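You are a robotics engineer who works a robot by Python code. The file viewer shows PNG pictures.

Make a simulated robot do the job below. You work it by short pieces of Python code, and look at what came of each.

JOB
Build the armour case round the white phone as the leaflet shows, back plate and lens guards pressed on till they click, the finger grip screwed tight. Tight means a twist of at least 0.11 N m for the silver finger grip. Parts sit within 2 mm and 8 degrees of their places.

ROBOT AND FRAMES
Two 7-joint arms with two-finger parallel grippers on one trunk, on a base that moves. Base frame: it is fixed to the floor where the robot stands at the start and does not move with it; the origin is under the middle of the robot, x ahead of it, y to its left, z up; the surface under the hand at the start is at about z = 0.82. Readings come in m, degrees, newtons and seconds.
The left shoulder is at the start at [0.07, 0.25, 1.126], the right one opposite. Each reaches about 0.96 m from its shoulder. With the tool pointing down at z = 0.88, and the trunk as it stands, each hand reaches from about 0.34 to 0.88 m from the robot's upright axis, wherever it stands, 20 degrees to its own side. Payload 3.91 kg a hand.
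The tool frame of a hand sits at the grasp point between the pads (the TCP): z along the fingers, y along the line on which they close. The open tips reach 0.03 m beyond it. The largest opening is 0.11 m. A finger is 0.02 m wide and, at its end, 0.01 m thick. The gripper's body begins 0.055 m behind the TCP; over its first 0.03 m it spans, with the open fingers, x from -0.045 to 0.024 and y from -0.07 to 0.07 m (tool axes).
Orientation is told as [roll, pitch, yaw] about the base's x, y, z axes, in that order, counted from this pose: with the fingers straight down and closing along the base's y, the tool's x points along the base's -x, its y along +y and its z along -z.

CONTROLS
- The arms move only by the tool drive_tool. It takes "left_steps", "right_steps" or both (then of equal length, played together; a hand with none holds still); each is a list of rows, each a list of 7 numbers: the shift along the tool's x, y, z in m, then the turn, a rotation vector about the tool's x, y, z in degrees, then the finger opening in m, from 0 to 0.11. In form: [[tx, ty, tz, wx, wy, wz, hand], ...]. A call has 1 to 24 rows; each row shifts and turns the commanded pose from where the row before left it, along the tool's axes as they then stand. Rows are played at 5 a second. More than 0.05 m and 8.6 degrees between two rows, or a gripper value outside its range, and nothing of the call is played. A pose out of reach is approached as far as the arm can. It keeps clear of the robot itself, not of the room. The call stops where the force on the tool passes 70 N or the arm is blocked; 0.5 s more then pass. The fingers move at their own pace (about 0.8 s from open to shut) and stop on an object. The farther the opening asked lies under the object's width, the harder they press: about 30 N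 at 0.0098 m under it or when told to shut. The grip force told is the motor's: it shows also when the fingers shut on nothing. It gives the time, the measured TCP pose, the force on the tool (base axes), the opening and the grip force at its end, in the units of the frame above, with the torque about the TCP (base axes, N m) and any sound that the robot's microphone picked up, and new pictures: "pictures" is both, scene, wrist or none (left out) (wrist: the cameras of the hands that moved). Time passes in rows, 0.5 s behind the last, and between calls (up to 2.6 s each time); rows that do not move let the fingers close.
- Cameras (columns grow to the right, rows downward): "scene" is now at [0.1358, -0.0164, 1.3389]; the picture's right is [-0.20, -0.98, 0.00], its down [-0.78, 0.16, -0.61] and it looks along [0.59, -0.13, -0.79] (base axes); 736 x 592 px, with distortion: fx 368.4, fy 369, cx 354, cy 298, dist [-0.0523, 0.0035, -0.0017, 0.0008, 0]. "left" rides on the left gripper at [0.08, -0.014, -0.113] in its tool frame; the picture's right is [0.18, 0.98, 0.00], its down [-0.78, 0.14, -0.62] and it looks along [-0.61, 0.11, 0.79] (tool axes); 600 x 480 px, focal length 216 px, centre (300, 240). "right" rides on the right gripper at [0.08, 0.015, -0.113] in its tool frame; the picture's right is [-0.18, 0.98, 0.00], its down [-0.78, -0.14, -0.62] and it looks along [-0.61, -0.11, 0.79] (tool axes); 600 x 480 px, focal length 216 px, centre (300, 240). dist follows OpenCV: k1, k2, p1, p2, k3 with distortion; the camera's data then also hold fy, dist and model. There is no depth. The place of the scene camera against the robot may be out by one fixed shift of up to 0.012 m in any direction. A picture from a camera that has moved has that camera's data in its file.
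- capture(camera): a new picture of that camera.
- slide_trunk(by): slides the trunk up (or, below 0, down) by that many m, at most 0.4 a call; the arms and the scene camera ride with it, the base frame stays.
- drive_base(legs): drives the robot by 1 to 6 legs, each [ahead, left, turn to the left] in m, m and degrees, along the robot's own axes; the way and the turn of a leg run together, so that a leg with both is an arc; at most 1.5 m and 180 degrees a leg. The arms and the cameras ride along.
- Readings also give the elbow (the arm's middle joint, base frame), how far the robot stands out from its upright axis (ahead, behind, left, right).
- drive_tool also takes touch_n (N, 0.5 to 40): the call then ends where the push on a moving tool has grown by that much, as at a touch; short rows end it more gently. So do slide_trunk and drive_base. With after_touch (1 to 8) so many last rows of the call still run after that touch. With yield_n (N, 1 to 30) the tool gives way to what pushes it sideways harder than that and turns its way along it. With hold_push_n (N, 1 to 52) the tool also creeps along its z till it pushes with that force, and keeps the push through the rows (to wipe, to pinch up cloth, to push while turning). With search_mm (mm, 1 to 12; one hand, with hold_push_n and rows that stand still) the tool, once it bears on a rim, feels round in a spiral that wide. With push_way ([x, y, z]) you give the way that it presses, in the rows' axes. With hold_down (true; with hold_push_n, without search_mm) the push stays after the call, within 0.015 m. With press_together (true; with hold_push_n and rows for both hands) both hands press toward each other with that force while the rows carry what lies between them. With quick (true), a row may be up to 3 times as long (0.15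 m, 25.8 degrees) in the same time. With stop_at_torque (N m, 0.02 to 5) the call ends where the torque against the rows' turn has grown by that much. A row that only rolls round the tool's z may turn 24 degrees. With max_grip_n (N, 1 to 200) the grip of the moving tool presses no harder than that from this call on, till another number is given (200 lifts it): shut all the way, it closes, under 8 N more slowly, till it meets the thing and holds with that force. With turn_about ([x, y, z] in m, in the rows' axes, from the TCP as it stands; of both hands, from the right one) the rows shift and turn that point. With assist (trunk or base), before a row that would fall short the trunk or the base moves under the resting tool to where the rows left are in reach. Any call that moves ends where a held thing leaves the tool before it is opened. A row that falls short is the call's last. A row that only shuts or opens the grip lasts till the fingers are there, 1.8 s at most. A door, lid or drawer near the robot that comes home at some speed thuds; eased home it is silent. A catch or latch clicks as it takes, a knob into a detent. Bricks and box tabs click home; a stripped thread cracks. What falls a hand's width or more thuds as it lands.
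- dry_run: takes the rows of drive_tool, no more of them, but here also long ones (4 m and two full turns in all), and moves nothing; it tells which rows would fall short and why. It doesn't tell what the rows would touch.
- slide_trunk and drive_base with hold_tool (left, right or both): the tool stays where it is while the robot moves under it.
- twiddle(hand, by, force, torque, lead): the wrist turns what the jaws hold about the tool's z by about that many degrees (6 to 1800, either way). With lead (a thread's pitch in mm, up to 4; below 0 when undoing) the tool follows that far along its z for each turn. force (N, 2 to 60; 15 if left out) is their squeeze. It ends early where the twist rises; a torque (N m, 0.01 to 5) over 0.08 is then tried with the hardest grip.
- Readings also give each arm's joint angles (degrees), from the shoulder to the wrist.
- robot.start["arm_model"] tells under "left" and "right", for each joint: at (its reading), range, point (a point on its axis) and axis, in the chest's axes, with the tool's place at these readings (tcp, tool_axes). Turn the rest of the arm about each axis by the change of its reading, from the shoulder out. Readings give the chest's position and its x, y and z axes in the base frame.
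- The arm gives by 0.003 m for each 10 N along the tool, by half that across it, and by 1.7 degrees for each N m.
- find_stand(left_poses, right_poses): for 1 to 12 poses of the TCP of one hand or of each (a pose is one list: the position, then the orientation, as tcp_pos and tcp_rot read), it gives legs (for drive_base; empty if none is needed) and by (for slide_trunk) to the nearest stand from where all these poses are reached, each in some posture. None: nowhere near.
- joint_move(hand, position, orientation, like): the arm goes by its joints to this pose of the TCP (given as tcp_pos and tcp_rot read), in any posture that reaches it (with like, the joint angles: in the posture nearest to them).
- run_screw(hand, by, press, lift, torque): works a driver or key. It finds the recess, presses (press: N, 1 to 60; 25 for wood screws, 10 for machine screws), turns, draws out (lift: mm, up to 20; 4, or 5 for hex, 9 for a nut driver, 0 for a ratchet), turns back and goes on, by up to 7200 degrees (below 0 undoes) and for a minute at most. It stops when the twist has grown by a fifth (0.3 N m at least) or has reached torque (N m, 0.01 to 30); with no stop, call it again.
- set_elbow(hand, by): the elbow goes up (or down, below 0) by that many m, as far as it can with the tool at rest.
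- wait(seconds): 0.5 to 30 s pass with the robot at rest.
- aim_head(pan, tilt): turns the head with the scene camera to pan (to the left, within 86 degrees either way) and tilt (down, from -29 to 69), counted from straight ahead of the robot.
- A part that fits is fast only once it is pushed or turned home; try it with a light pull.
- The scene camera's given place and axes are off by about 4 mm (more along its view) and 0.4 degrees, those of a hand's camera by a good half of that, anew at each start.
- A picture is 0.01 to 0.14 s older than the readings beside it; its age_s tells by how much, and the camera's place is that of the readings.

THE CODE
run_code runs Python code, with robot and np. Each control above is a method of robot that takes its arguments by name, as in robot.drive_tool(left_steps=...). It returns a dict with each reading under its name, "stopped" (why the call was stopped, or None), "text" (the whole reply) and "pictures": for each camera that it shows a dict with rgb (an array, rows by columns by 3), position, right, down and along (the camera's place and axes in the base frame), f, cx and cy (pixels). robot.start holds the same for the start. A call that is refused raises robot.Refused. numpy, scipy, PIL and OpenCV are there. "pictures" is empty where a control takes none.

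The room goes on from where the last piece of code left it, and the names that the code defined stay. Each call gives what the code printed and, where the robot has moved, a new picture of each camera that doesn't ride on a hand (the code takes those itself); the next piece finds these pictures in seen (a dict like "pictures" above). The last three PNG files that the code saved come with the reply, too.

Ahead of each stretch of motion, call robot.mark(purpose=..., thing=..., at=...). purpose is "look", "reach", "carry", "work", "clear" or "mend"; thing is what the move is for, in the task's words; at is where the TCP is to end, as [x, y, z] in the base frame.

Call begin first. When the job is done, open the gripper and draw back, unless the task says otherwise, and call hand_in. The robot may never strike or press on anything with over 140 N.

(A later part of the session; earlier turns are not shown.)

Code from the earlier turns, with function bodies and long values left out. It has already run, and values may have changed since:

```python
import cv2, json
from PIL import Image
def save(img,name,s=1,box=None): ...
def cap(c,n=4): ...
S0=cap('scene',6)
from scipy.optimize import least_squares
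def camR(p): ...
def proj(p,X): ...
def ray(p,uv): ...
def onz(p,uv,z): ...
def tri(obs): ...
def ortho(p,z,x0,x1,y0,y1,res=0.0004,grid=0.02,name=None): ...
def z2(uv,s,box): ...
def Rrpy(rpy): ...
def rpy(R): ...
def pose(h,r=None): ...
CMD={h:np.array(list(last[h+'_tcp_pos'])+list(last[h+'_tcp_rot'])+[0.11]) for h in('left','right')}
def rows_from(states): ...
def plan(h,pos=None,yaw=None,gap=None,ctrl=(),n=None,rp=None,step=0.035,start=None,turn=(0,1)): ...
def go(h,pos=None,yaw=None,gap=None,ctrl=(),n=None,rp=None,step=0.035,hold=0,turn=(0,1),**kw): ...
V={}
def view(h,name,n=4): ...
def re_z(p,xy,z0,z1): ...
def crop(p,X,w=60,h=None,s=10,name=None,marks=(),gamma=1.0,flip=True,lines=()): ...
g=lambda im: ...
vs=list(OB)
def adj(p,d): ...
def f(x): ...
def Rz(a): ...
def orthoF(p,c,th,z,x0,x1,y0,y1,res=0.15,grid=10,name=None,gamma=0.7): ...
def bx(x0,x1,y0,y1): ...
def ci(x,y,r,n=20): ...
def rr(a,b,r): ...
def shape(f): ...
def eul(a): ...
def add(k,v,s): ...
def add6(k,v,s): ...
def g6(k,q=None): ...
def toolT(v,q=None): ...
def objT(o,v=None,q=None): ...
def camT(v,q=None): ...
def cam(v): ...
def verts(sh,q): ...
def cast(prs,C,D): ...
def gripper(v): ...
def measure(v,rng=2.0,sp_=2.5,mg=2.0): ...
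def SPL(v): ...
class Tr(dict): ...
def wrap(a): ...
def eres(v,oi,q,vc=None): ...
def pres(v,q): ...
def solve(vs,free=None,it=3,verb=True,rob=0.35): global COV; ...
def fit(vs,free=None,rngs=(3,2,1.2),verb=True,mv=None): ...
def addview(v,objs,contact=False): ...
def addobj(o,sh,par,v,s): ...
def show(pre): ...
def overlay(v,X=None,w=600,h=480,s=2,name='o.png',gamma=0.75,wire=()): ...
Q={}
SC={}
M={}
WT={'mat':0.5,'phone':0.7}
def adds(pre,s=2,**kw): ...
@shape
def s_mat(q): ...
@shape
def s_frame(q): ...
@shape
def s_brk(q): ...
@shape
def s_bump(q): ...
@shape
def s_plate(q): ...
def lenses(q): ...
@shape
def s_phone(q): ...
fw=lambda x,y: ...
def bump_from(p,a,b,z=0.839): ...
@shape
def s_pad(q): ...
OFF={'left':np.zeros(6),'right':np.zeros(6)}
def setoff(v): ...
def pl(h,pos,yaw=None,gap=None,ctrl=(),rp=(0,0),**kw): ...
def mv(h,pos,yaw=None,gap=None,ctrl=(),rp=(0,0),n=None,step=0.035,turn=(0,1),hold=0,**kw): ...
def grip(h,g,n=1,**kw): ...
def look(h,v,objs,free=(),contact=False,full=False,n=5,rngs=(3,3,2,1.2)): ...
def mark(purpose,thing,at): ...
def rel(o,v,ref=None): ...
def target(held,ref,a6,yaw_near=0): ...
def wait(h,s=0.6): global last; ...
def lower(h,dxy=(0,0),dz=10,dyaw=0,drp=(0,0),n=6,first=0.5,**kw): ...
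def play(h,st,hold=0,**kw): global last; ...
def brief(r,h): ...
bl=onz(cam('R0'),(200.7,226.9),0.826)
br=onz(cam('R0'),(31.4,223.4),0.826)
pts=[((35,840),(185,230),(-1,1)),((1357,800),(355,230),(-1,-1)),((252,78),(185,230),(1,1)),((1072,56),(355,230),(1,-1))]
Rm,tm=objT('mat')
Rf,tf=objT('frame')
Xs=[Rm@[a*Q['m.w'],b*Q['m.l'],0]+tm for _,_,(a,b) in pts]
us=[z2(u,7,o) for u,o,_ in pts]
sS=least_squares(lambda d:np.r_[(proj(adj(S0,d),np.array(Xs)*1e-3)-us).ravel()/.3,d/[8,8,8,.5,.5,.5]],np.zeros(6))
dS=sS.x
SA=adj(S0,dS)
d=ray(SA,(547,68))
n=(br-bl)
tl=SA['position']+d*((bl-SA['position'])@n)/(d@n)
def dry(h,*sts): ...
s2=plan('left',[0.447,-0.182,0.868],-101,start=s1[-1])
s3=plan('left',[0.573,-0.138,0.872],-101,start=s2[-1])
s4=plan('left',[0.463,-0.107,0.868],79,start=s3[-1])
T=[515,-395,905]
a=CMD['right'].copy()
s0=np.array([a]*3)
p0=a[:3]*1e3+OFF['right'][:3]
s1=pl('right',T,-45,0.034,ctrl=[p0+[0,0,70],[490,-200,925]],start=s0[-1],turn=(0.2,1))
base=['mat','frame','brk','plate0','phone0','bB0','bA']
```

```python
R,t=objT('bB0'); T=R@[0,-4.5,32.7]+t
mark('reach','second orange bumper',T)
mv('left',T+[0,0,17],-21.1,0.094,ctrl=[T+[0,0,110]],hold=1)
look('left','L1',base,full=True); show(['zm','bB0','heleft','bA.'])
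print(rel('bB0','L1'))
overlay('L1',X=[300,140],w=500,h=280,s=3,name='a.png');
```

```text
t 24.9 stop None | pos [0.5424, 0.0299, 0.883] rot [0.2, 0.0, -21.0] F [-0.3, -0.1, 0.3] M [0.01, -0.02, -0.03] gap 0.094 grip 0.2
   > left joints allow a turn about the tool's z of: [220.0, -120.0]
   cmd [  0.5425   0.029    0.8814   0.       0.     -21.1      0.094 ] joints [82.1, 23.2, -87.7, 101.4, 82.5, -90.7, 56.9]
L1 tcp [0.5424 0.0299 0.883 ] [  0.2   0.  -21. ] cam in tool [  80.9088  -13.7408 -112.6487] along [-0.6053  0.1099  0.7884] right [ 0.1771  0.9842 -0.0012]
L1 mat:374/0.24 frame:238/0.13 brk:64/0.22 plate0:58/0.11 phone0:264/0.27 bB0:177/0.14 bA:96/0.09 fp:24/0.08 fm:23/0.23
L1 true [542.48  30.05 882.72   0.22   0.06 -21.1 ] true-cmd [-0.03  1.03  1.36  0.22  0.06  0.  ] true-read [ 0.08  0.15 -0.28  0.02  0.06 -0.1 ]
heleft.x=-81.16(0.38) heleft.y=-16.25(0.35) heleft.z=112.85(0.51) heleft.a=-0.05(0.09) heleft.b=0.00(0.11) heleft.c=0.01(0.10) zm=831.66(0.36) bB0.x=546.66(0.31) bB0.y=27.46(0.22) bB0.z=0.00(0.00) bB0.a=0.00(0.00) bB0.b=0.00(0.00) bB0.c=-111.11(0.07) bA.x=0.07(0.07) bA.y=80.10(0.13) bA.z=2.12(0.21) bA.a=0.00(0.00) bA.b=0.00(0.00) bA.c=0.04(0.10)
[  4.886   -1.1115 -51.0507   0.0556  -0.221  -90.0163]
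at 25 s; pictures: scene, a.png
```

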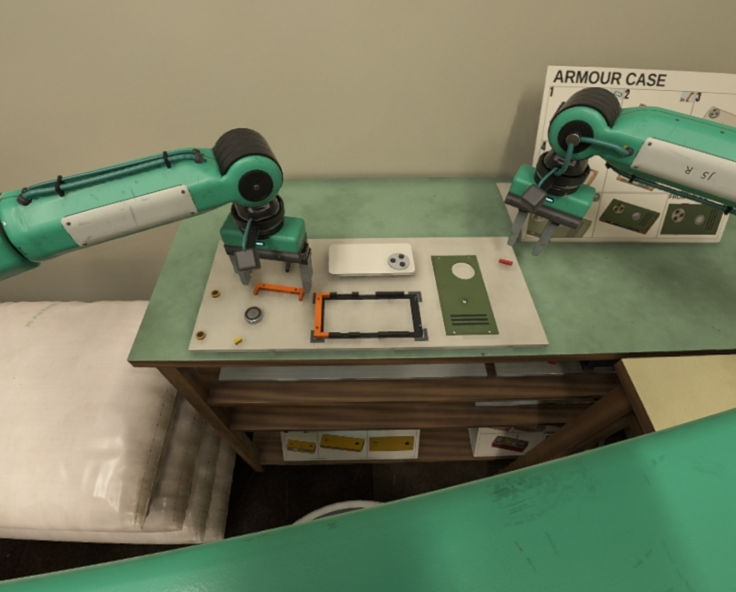

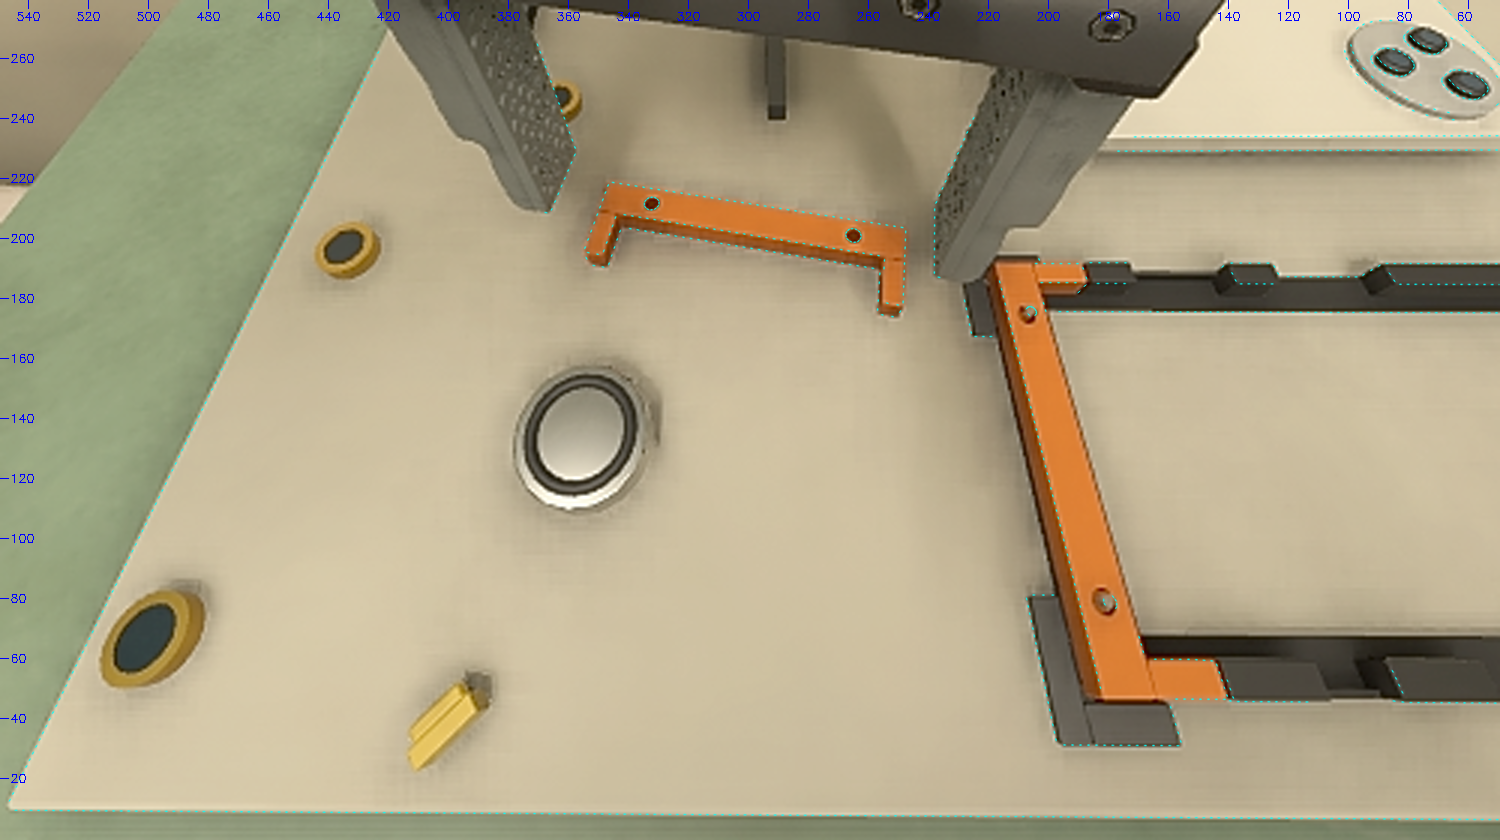

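```python
adds('U',r=7.5,h=4.5,g=5)
@shape
def s_guard(q): h=q['U.h']; return [(ci(0,0,q['U.r'],28),0,h,'yellow'),(ci(0,0,q['U.g'],24),h,h+.1,'dark')]
adds('D',r=15,h=9,a=12.5,b=10)
@shape
def s_disc(q): h=q['D.h']; return [(ci(0,0,q['D.r'],36),0,h,'silver'),(ci(0,0,q['D.a'],36),h,h+.1,'dark'),(ci(0,0,q['D.b'],36),h,h+.12,'silver')]
WT['disc']=0.6
L1=cam('L1')
for o,uv in(('g1',(501.3,67)),('g2',(435,197.5)),('g3',(363.5,247))): addobj(o,'guard','world',list(onz(L1,uv,0.8365)[:2]*1e3)+[0]*4,[5,5,0,0,0,0])
addobj('d0','disc','world',list(onz(L1,(355.7,135),0.841)[:2]*1e3)+[0]*4,[5,5,0,0,0,0])
for v in vs: SC[v]=SC[v]+['g1','g2','g3','d0']
base+=['g1','g2','g3','d0']
def resplot(v,name='res.png',k=40):
    im=cv2.resize(V[v]['rgb'],None,fx=2.5,fy=2.5); m=M[v]
    for oi,o in enumerate(SC[v]):
        kk=m['o']==oi
        if not kk.any(): continue
        for uv,n,r in zip(m['uv'][kk],m['n'][kk],eres(v,oi,Q)):
            a=uv*2.5+.75; b=a-n*r*k; cv2.line(im,tuple(a.astype(int).tolist()),tuple(b.astype(int).tolist()),(255,0,0),1)
    Image.fromarray(im[:800][::-1,::-1].copy()).save(name)
fit(vs,rngs=(2,1.2)); show(['zm','m.','U.','D.','g1','g2','g3','d0','he','fl','fr','cx','cy','eb','H.'])
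resplot('L1','a.png'); measure('R10',1.2); resplot('R10','b.png')
```

```text
R2 mat:89/0.06 frame:291/0.08 brk:103/0.08 plate0:300/0.08 phone0:287/0.12 bA1:82/0.11 fp:1/0.01 fm:22/0.09
R1 mat:104/0.07 frame:421/0.07 brk:79/0.07 plate0:198/0.07 phone0:239/0.08 bB0:66/0.10 bA0:95/0.14 fp:18/0.37 fm:22/0.07
R0 mat:132/0.08 frame:141/0.10 brk:39/0.11 plate0:124/0.09 phone0:110/0.10 bB0:10/0.14 bA0:46/0.09 fp:22/0.08 fm:24/0.07 g1:16/0.09 g2:16/0.09 d0:9/0.02
L0 mat:71/0.10 frame:217/0.08 brk:37/0.11 phone0:173/0.08 bB0:101/0.08 fp:26/0.07 fm:24/0.18 g1:20/0.09 g2:20/0.10 g3:11/0.08 d0:36/0.11
R3 mat:183/0.06 frame:192/0.09 brk:64/0.08 plate0:431/0.06 phone0:294/0.12 bA1:153/0.14 fp:12/0.29 fm:18/0.28
R4 mat:190/0.07 frame:192/0.09 brk:66/0.05 plate0:462/0.07 phone0:290/0.14 bA2:97/0.11 fp:13/0.34 fm:6/0.22
R5 mat:173/0.07 frame:324/0.07 brk:58/0.08 plate0:245/0.06 bB0:155/0.09 bAh:95/0.12 fp:13/0.36 fm:5/0.18 g1:55/0.08 g2:37/0.07 d0:103/0.15
R6 mat:156/0.07 frame:350/0.07 brk:76/0.07 plate0:245/0.06 bB0:147/0.12 bAh:86/0.13 fp:13/0.31 fm:4/0.39 g1:41/0.06 g2:37/0.06 d0:102/0.17
R7 mat:138/0.08 frame:350/0.07 brk:76/0.09 plate0:249/0.06 bB0:148/0.10 bAh:76/0.09 fp:13/0.38 fm:4/0.40 g1:41/0.08 g2:37/0.08 d0:103/0.17
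R8 mat:184/0.09 frame:354/0.07 brk:78/0.09 plate0:248/0.07 bB0:140/0.09 bAh:76/0.10 fp:13/0.31 fm:4/0.42 g1:37/0.07 g2:37/0.07 d0:100/0.15
R11 mat:239/0.05 plate0:151/0.05 phone0:23/0.19 fp:1/0.11 fm:22/0.23
L1 mat:374/0.17 frame:237/0.13 brk:63/0.19 plate0:57/0.09 phone0:265/0.24 bB0:178/0.14 bA:101/0.11 fp:21/0.04 fm:23/0.22 g1:55/0.07 g2:48/0.12 g3:14/0.09 d0:105/0.14
heleft.x=-81.09(0.38) heleft.y=-16.22(0.34) heleft.z=112.85(0.52) heleft.a=-0.08(0.09) heleft.b=0.02(0.11) heleft.c=-0.01(0.10) fleft=215.83(0.25) cxleft=299.39(0.22) cyleft=239.72(0.29) ebleft=-0.11(0.02) heright.x=-79.58(0.27) heright.y=15.07(0.18) heright.z=113.24(0.36) heright.a=0.02(0.05) heright.b=0.08(0.06) heright.c=-0.20(0.06) fright=215.57(0.20) cxright=299.46(0.15) cyright=239.81(0.25) ebright=-0.17(0.02) zm=831.68(0.36) m.w=118.91(0.11) m.l=278.55(0.18) m.t=8.74(0.83) H.W=35.56(0.06) H.L=74.76(0.10) H.r=8.42(0.24) H.t=7.00(0.07) H.cx=10.60(0.09) H.cy=47.81(0.11) H.cr=19.29(0.06) H.ct=2.78(0.08) H.ld=10.46(0.06) H.lr=4.85(0.04) H.lt=4.92(0.09) frame.x=463.51(0.25) frame.y=-106.75(0.20) frame.z=0.00(0.00) frame.a=0.00(0.00) frame.b=0.00(0.00) frame.c=-11.10(0.05) U.r=7.37(0.03) U.h=5.05(0.08) U.g=5.20(0.04) D.r=14.67(0.06) D.h=9.22(0.17) D.a=12.48(0.06) D.b=9.24(0.05) g1.x=481.01(0.35) g1.y=158.58(0.27) g1.z=0.00(0.00) g1.a=0.00(0.00) g1.b=0.00(0.00) g1.c=0.00(0.00) g2.x=560.82(0.37) g2.y=136.78(0.27) g2.z=0.00(0.00) g2.a=0.00(0.00) g2.b=0.00(0.00) g2.c=0.00(0.00) g3.x=603.02(0.49) g3.y=80.15(0.35) g3.z=0.00(0.00) g3.a=0.00(0.00) g3.b=0.00(0.00) g3.c=0.00(0.00) d0.x=500.83(0.32) d0.y=74.38(0.24) d0.z=0.00(0.00) d0.a=0.00(0.00) d0.b=0.00(0.00) d0.c=0.00(0.00)
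at 25 s; pictures: a.png, b.png
```

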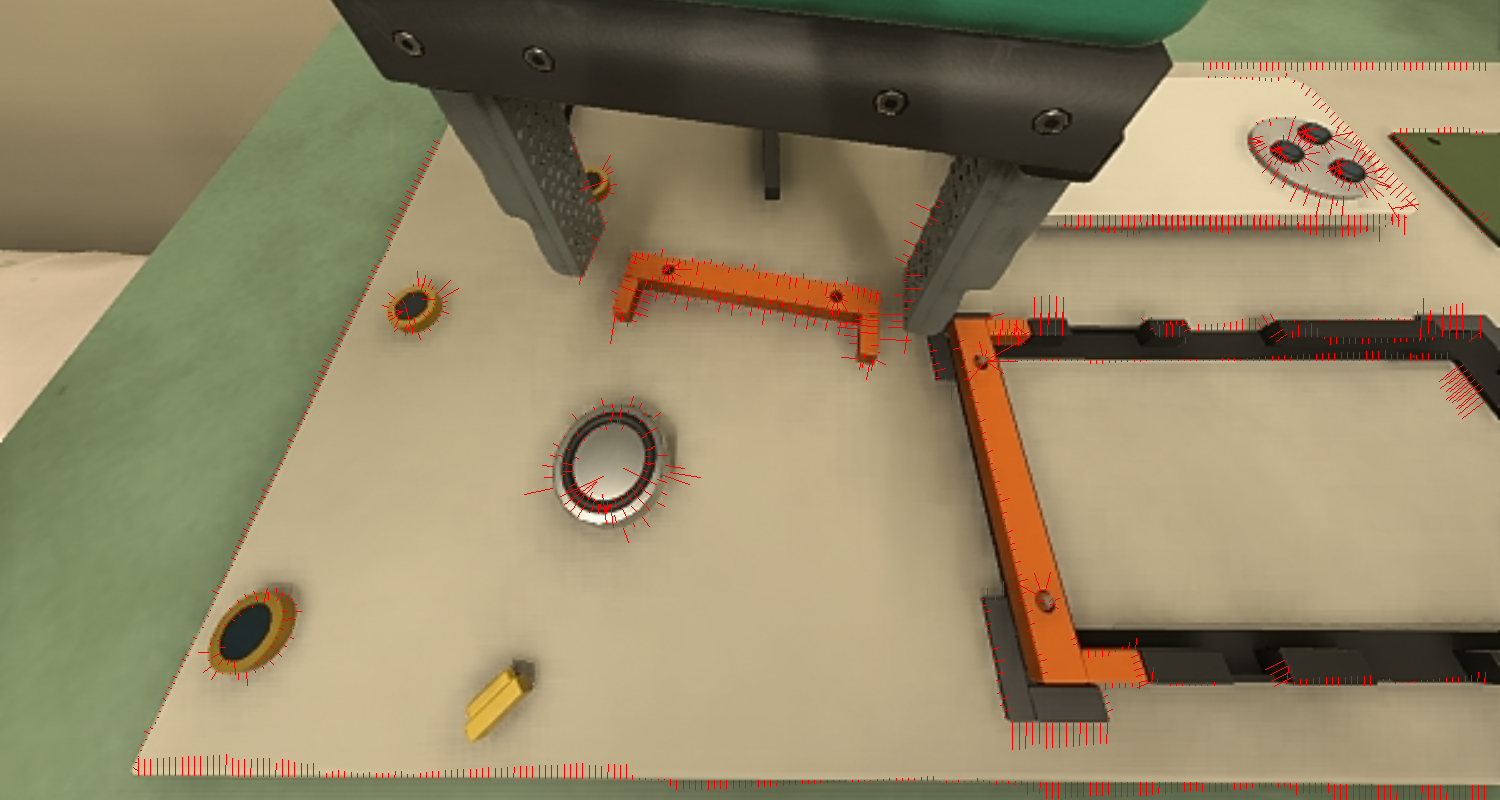

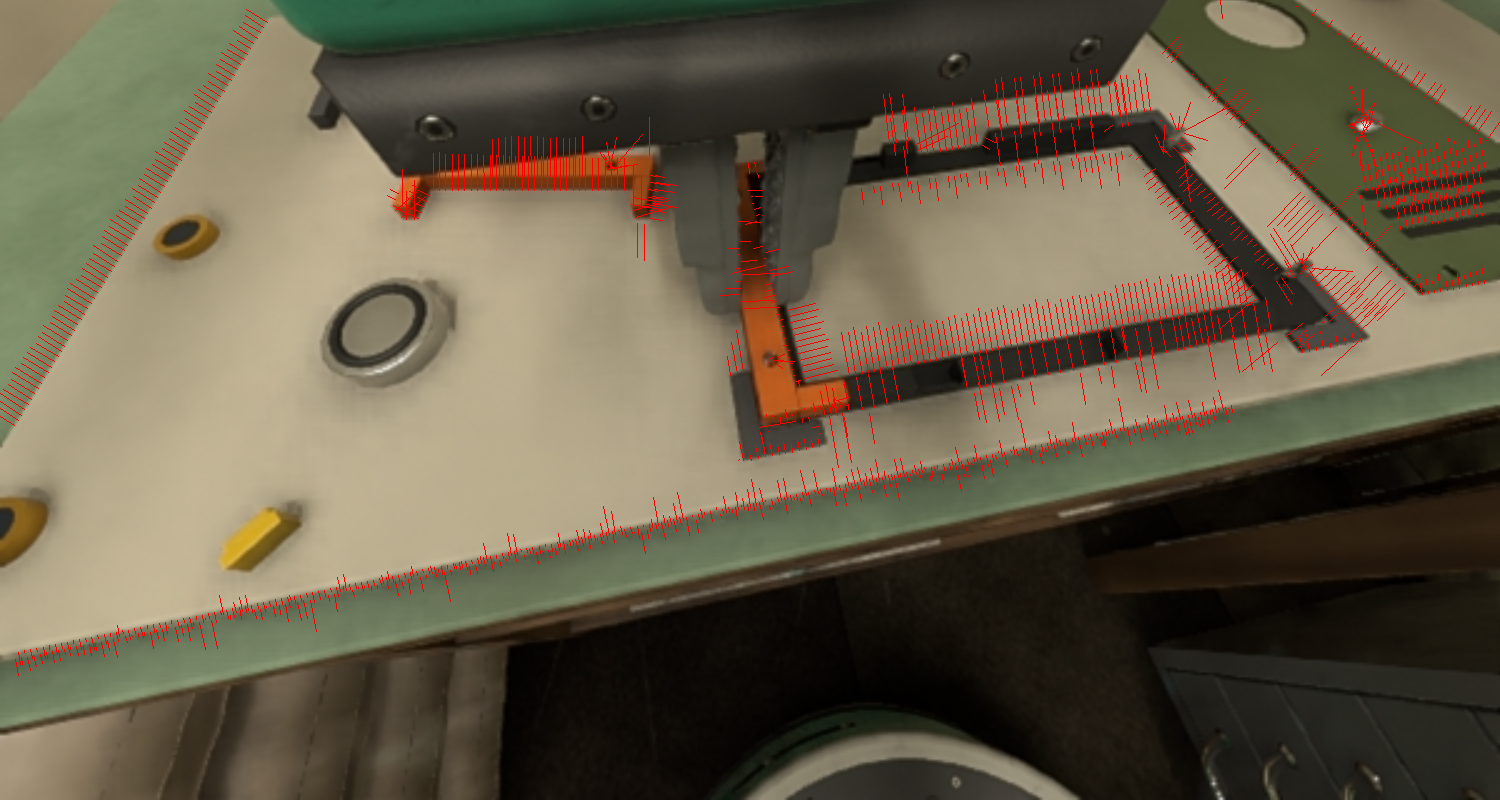

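```python
WT['mat']=0.15
fit(vs,rngs=(2,1.2),verb=2); show(['zm','bB0','he','F.','K.']); setoff('L1')
R,t=objT('bB0'); T=R@[0,-4.5,32.6]+t
s0=pl('left',T,Q['bB0.c']+90,0.091,n=3,ctrl=[T+[0,0,10]]); s1=np.array([s0[-1]]*2); s1[1,6]=0
r=play('left',np.vstack([s0,s1]),max_grip_n=20)
addobj('bB1','bump','world',g6('bB0'),[2,2,0.1,0.3,0.1,2])
base.remove('bB0')
look('left','L2',base+['bB1'],free=['bB1'],full=True); print(rel('bB1','L2'))
overlay('L2',X=[300,190],w=240,h=160,s=6,name='a.png');
```

```text
R11 mat:239/0.07 plate0:150/0.05 phone0:22/0.17 fp:1/0.10 fm:22/0.23
L1 mat:374/0.24 frame:236/0.12 brk:63/0.19 plate0:57/0.09 phone0:265/0.24 bB0:178/0.13 bA:100/0.09 fp:21/0.06 fm:23/0.22 g1:54/0.05 g2:48/0.12 g3:14/0.08 d0:105/0.14
heleft.x=-80.98(0.39) heleft.y=-16.31(0.35) heleft.z=112.87(0.52) heleft.a=-0.09(0.09) heleft.b=0.04(0.11) heleft.c=-0.03(0.10) heright.x=-79.52(0.27) heright.y=15.04(0.18) heright.z=113.27(0.36) heright.a=0.02(0.05) heright.b=0.10(0.06) heright.c=-0.20(0.06) zm=831.66(0.36) F.W=41.93(0.04) F.L=84.87(0.06) F.w=32.99(0.04) F.l=70.99(0.05) F.t=2.09(0.04) F.wi=36.29(0.07) F.h=10.22(0.06) F.px=27.99(0.04) F.py=80.23(0.04) F.pr=1.18(0.04) F.ph=12.82(0.10) F.f1=61.48(0.50) F.f2=50.51(0.55) F.f3=25.69(0.25) F.f4=14.05(0.15) F.f5=-14.12(0.16) F.f6=-61.70(0.10) F.n1=61.80(0.22) F.n2=44.51(0.26) F.n3=31.65(0.15) F.n4=14.13(0.26) F.n5=-14.05(0.15) F.n6=-61.75(0.13) K.W=48.37(0.05) K.L=91.33(0.06) K.t=1.93(0.05) K.a=21.85(0.05) K.b=5.72(0.05) bB0.x=546.61(0.32) bB0.y=27.52(0.23) bB0.z=0.00(0.00) bB0.a=0.00(0.00) bB0.b=0.00(0.00) bB0.c=-111.13(0.07)
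L1 true [542.48  30.12 882.73   0.21   0.1  -21.1 ] true-cmd [-0.03  1.1   1.37  0.21  0.1   0.  ] true-read [ 0.08  0.22 -0.27  0.01  0.1  -0.1 ]
t 26.3 stop None | pos [0.5419, 0.0305, 0.8644] rot [-0.2, -0.2, -21.1] F [-0.4, 0.9, 0.0] M [0.01, -0.02, -0.02] gap 0.0837 grip 15.1
   > left_mean force: [-0.29, 0.0, 0.03]
   > right_mean force: [0.17, -0.06, -0.2]
   > left joints allow a turn about the tool's z of: [220.0, -120.0]
   cmd [  0.5424   0.028    0.8629  -0.2094  -0.0998 -21.1315   0.    ] joints [80.5, 23.2, -88.4, 101.1, 80.8, -89.2, 56.7]
L2 tcp [0.5419 0.0305 0.8644] [ -0.2  -0.2 -21.1] cam in tool [  79.8928  -15.9395 -112.9246] along [-0.606   0.1104  0.7877] right [ 0.1785  0.9839 -0.0007]
L2 mat:166/0.06 frame:224/0.18 brk:65/0.14 plate0:37/0.12 phone0:286/0.18 bA:116/0.09 g1:56/0.09 g2:53/0.08 d0:109/0.13 bB1:194/0.11 fp:10/0.06 fm:11/0.23
L2 true [541.62  29.35 864.21  -0.2   -0.1  -21.11] true-cmd [-0.82  1.3   1.33  0.01  0.    0.02] true-read [-0.28 -1.15 -0.19 -0.    0.1  -0.01]
[  4.5137   0.1331 -32.5671  -0.0724   0.2002 -90.1093]
at 26 s; pictures: scene, a.png
```

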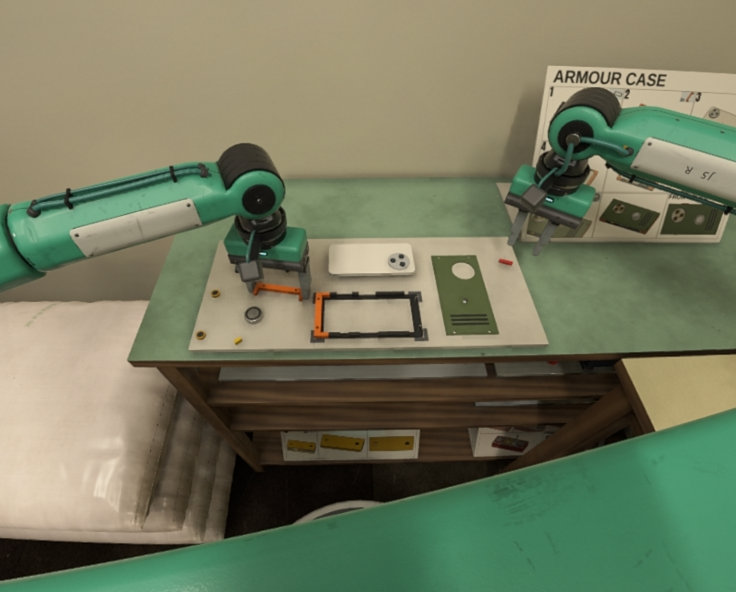

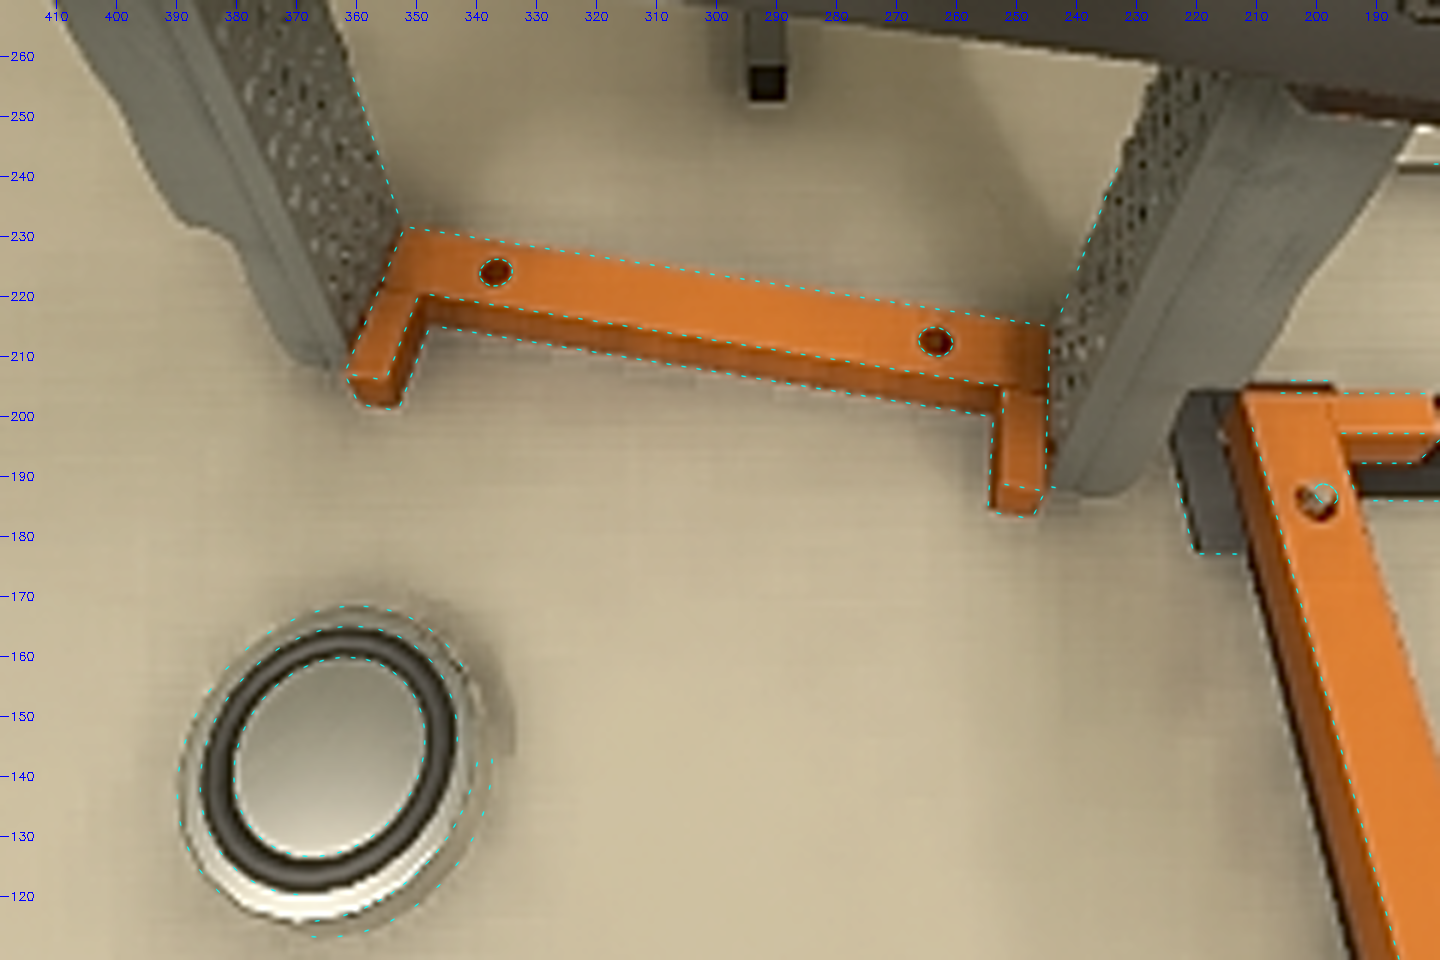

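```python
addobj('bBh','bump','tool',rel('bB1','L2'),[.3,.2,.15,.7,.3,.3])
T,e=target('bBh','frame',[0,-80.15,18,0,0,180],-100); print(T,e)
mark('carry','second orange bumper to the right end of the frame',T-[0,0,16])
a=g6('L2')[:3]
mv('left',T,e[2],ctrl=[a+[0,0,80],T+[0,0,50]],rp=e[:2],hold=3,turn=(0.15,0.9))
look('left','L3',base+['bBh'],free=['bBh'],full=True); show(['zm','bBh','F.','heleft'])
print(rel('bBh','L3','frame'))
overlay('L3',X=[300,140],w=360,h=280,s=4,name='a.png');
crop(cam('L3'),[300,60],260,120,6,'b.png',gamma=0.5);
```

```text
[ 448.9183 -180.8249  882.217 ] [  -0.2004   -0.072  -101.0007]
t 29.6 stop None | pos [0.4491, -0.1803, 0.8819] rot [-0.1, -0.2, -100.8] F [0.3, 0.8, 0.0] M [-0.04, -0.02, -0.04] gap 0.0834 grip 18.2
   > left_mean force: [-0.24, -0.25, -0.27]
   > right_mean force: [-0.29, 0.23, 0.31]
   > left joints allow a turn about the tool's z of: [160.0, -180.0]
   cmd [   0.4497   -0.1821    0.8809   -0.2055   -0.0766 -101.0181    0.    ] joints [83.0, -5.3, -90.9, 90.3, 82.9, -89.4, -5.0]
L3 tcp [ 0.4491 -0.1803  0.8819] [  -0.1   -0.2 -100.8] cam in tool [  80.2474  -15.0713 -112.9547] along [-0.6064  0.1091  0.7876] right [0.1789 0.9839 0.0014]
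L3 mat:157/0.09 frame:380/0.12 brk:3/0.19 plate0:74/0.09 phone0:404/0.11 bBh:182/0.13 fp:12/0.17 fm:10/0.25
L3 true [ 449.14 -180.7   881.93   -0.17   -0.17 -100.69] true-cmd [-0.59  1.42  1.04  0.04 -0.09  0.33] true-read [ 0.04 -0.4   0.03 -0.07  0.03  0.11]
heleft.x=-80.81(0.28) heleft.y=-16.40(0.25) heleft.z=113.15(0.32) heleft.a=-0.11(0.07) heleft.b=0.06(0.09) heleft.c=0.01(0.07) zm=831.66(0.28) F.W=41.95(0.03) F.L=84.90(0.05) F.w=32.99(0.03) F.l=71.00(0.05) F.t=2.07(0.04) F.wi=36.36(0.05) F.h=10.19(0.06) F.px=27.99(0.04) F.py=80.24(0.04) F.pr=1.19(0.03) F.ph=12.80(0.10) F.f1=61.92(0.23) F.f2=50.52(0.54) F.f3=25.73(0.18) F.f4=14.05(0.11) F.f5=-14.04(0.12) F.f6=-61.70(0.09) F.n1=62.08(0.12) F.n2=44.52(0.26) F.n3=31.81(0.11) F.n4=14.09(0.18) F.n5=-14.08(0.14) F.n6=-61.77(0.13) bBh.x=4.58(0.19) bBh.y=0.04(0.10) bBh.z=-32.56(0.14) bBh.a=0.44(0.45) bBh.b=0.18(0.25) bBh.c=-90.12(0.17)
[   0.1722  -80.1474   17.7157    0.6041    0.0171 -179.6934]
at 30 s; pictures: scene, a.png, b.png
```

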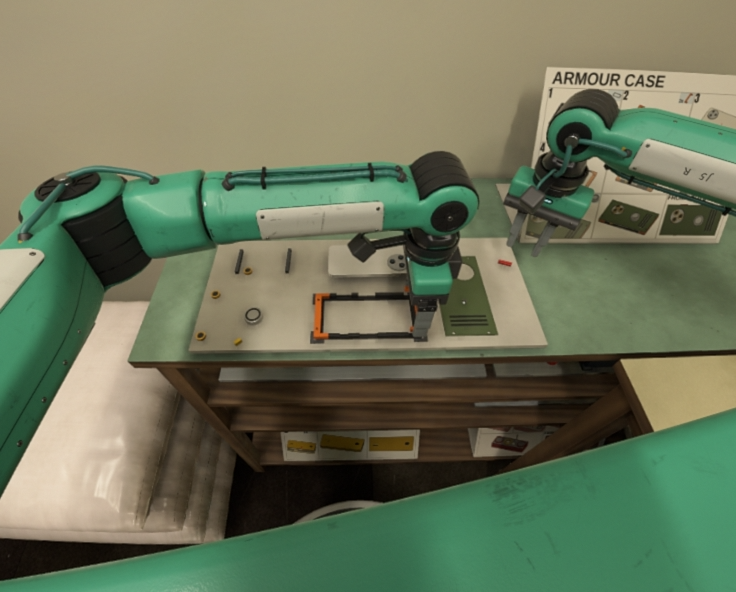

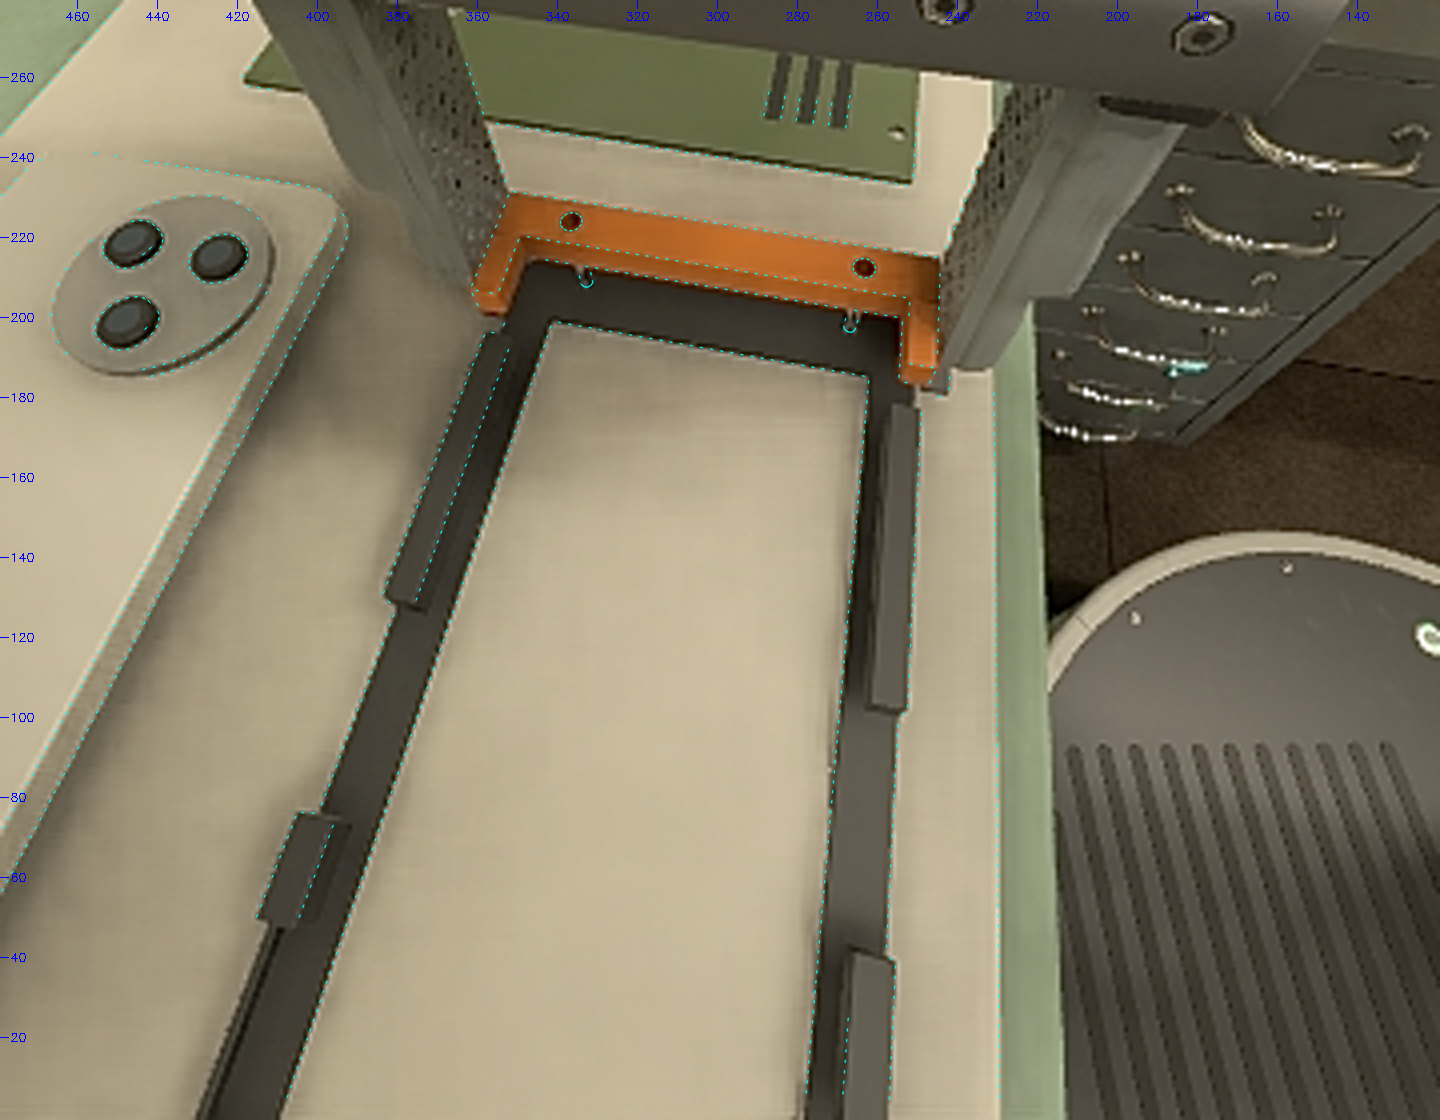

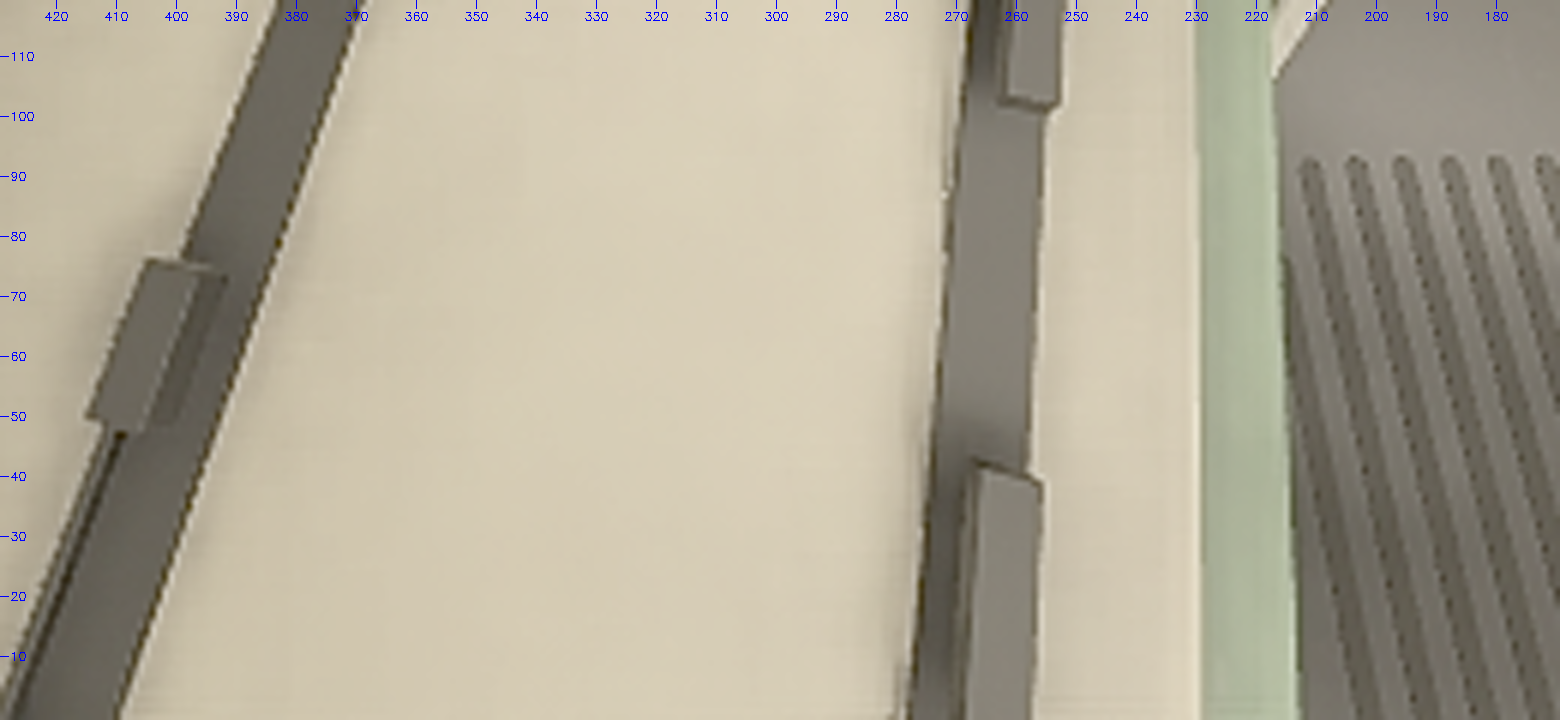

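```python
r=lower('left',(-0.15,0),17.2,-0.28,n=9,first=1.5,touch_n=5)
look('left','L4',base+['bBh'],contact=True,rngs=(3,2,1.2)); print(rel('bBh','L4','frame'))
crop(cam('L4'),[300,200],170,110,8,'a.png',gamma=0.7);
```

```text
t 32.2 stop stopped in row 9 (left hand): the force on the tool changed by as much as was asked; the commanded pose now lies on the row's line, as far along as the tool got | pos [0.4504, -0.1818, 0.8665] rot [-0.2, -0.2, -101.2] F [-0.6, -0.7, -0.6] M [0.02, 0.01, 0.02] gap 0.0834 grip 18.2
   > left joints allow a turn about the tool's z of: [160.0, -190.0]
   cmd [   0.4496   -0.1821    0.8655   -0.2055   -0.0766 -101.2981    0.    ] joints [81.7, -5.5, -91.9, 89.7, 81.8, -88.5, -5.9]
L4 tcp [ 0.4504 -0.1818  0.8665] [  -0.2   -0.2 -101.2] cam in tool [  79.826   -14.3401 -112.63  ] along [-0.6067  0.1094  0.7874] right [ 0.1773  0.9841 -0.0001]
L4 mat:151/0.12 frame:429/0.14 plate0:54/0.12 phone0:427/0.20 bBh:137/0.13 fp:12/0.17 fm:10/0.25
L4 true [ 449.44 -180.81  866.43   -0.19   -0.21 -101.28]
[  0.4221 -80.2161   2.2189   0.6469  -0.0097 179.7093]
at 32 s; pictures: scene, a.png
```

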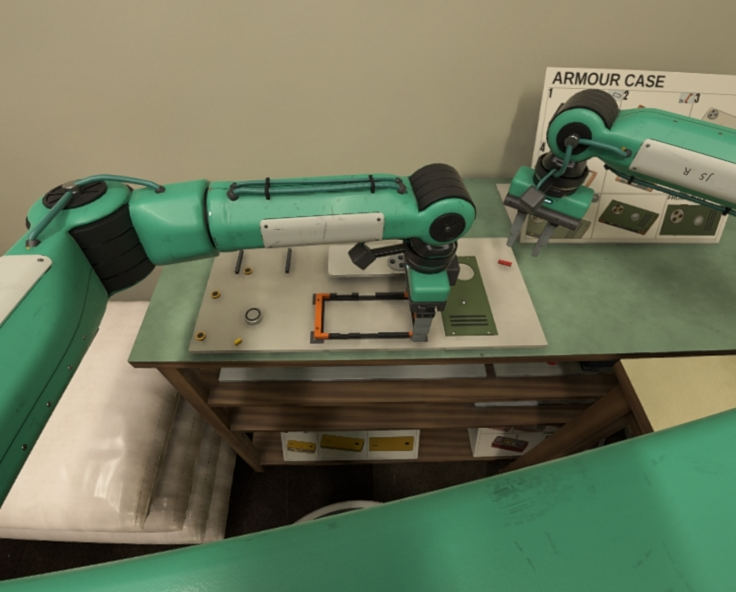

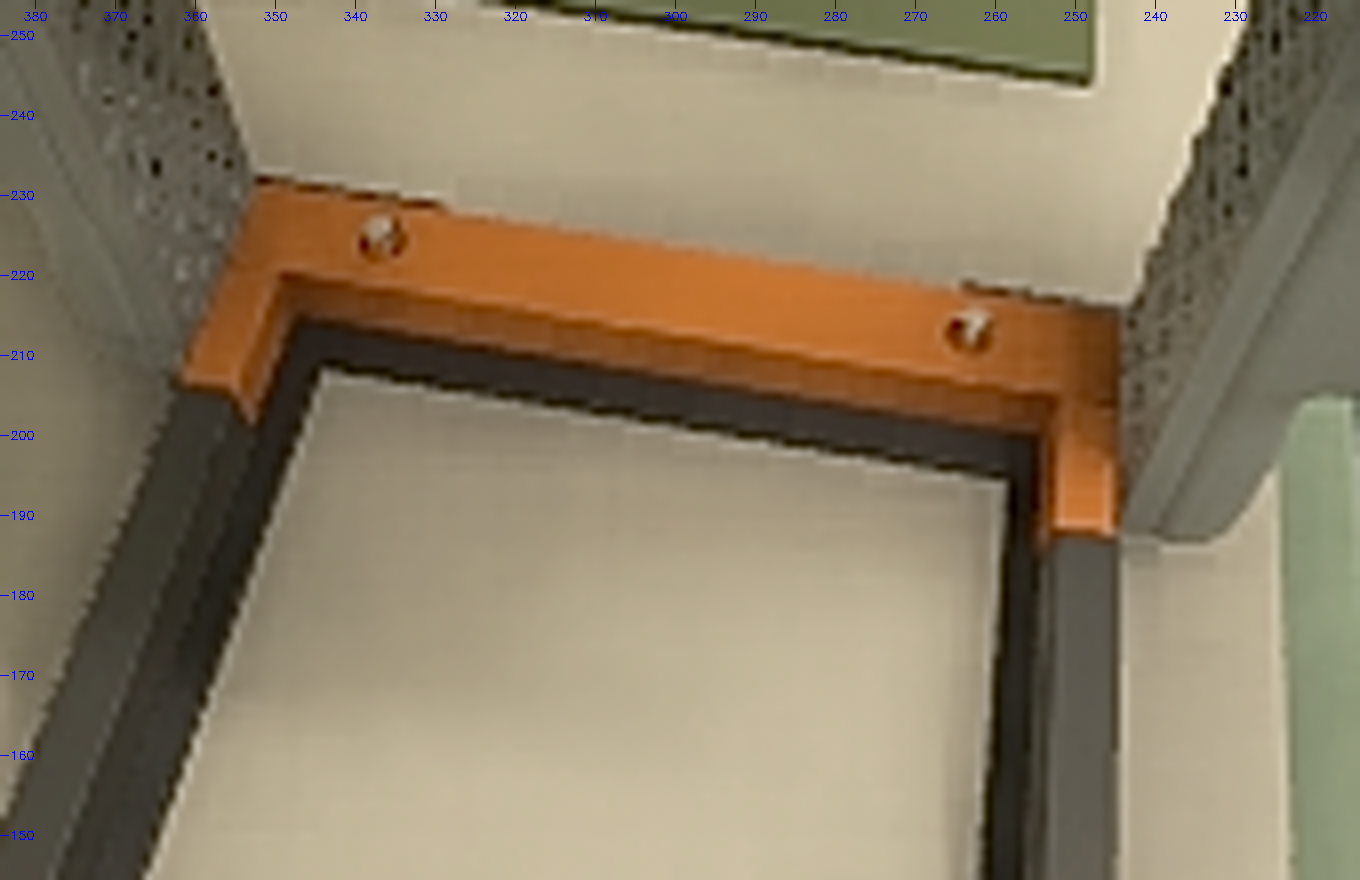

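```python
vs.remove('L4')
R,t=objT('phone0'); T=np.r_[t[:2],Q['zm']+8+31.6]
def cur(h): return CMD[h][:3]*1e3+OFF[h][:3]
def opening(h,g,n=2,up=0):
    s=np.array([CMD[h]]*(n+1)); s[1:,6]=g; s[1:,2]+=up*1e-3; return s
p0=cur('left'); s0=opening('left',0.094)
mark('reach','white phone',T)
s1=pl('left',T+[0,0,17],Q['phone0.c']-270,0.088,ctrl=[p0+[0,0,50],T+[0,0,40]],start=s0[-1],step=0.025,turn=(0.4,1))
r=play('left',np.vstack([s0,s1[1:]]),hold=1)
addobj('bB','bump','frame',[0,-80.15,2.07,0,0,180],[.5,.5,.3,0,0,.5]); base+=['bB']
look('left','L5',base,free=['bB'],full=True); show(['bB.','phone0','H.']); print(rel('phone0','L5'))
overlay('L5',X=[300,150],w=480,h=300,s=3,name='a.png',gamma=1);
```

```text
t 34.9 stop None | pos [0.5737, -0.1383, 0.8879] rot [-0.1, -0.1, -101.2] F [0.5, 0.4, 1.0] M [0.0, 0.03, 0.01] gap 0.0897 grip 0.0
   > left joints allow a turn about the tool's z of: [140.0, -210.0]
   cmd [   0.574    -0.1392    0.8872   -0.0396    0.0916 -101.0177    0.088 ] joints [84.3, -1.5, -89.3, 75.4, 84.2, -89.3, -24.3]
L5 tcp [ 0.5737 -0.1383  0.8879] [  -0.1   -0.1 -101.2] cam in tool [  79.2775  -14.8125 -113.1129] along [-0.6048  0.1091  0.7889] right [ 0.1767  0.9843 -0.0007]
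L5 mat:213/0.33 frame:447/0.15 brk:23/0.19 phone0:205/0.13 bA:140/0.14 bB:57/0.10 fp:24/0.07 fm:23/0.12
L5 true [ 573.42 -138.32  888.02   -0.16   -0.02 -101.25] true-cmd [-0.62  0.89  0.8  -0.12 -0.11 -0.23] true-read [-0.28 -0.02  0.12 -0.06  0.08 -0.05]
H.W=35.66(0.04) H.L=74.81(0.09) H.r=8.48(0.20) H.t=7.00(0.05) H.cx=10.75(0.06) H.cy=48.01(0.08) H.cr=19.25(0.04) H.ct=2.87(0.06) H.ld=10.47(0.05) H.lr=4.85(0.04) H.lt=5.01(0.07) phone0.x=573.53(0.21) phone0.y=-137.73(0.19) phone0.z=8.43(0.07) phone0.a=0.00(0.00) phone0.b=0.00(0.00) phone0.c=169.29(0.05) bB.x=-0.03(0.24) bB.y=-80.23(0.26) bB.z=2.12(0.25) bB.a=0.00(0.00) bB.b=0.00(0.00) bB.c=179.90(0.34)
[ -0.6128   0.1283 -47.9552  -0.0169   0.1602 -89.4561]
at 35 s; pictures: scene, a.png
```

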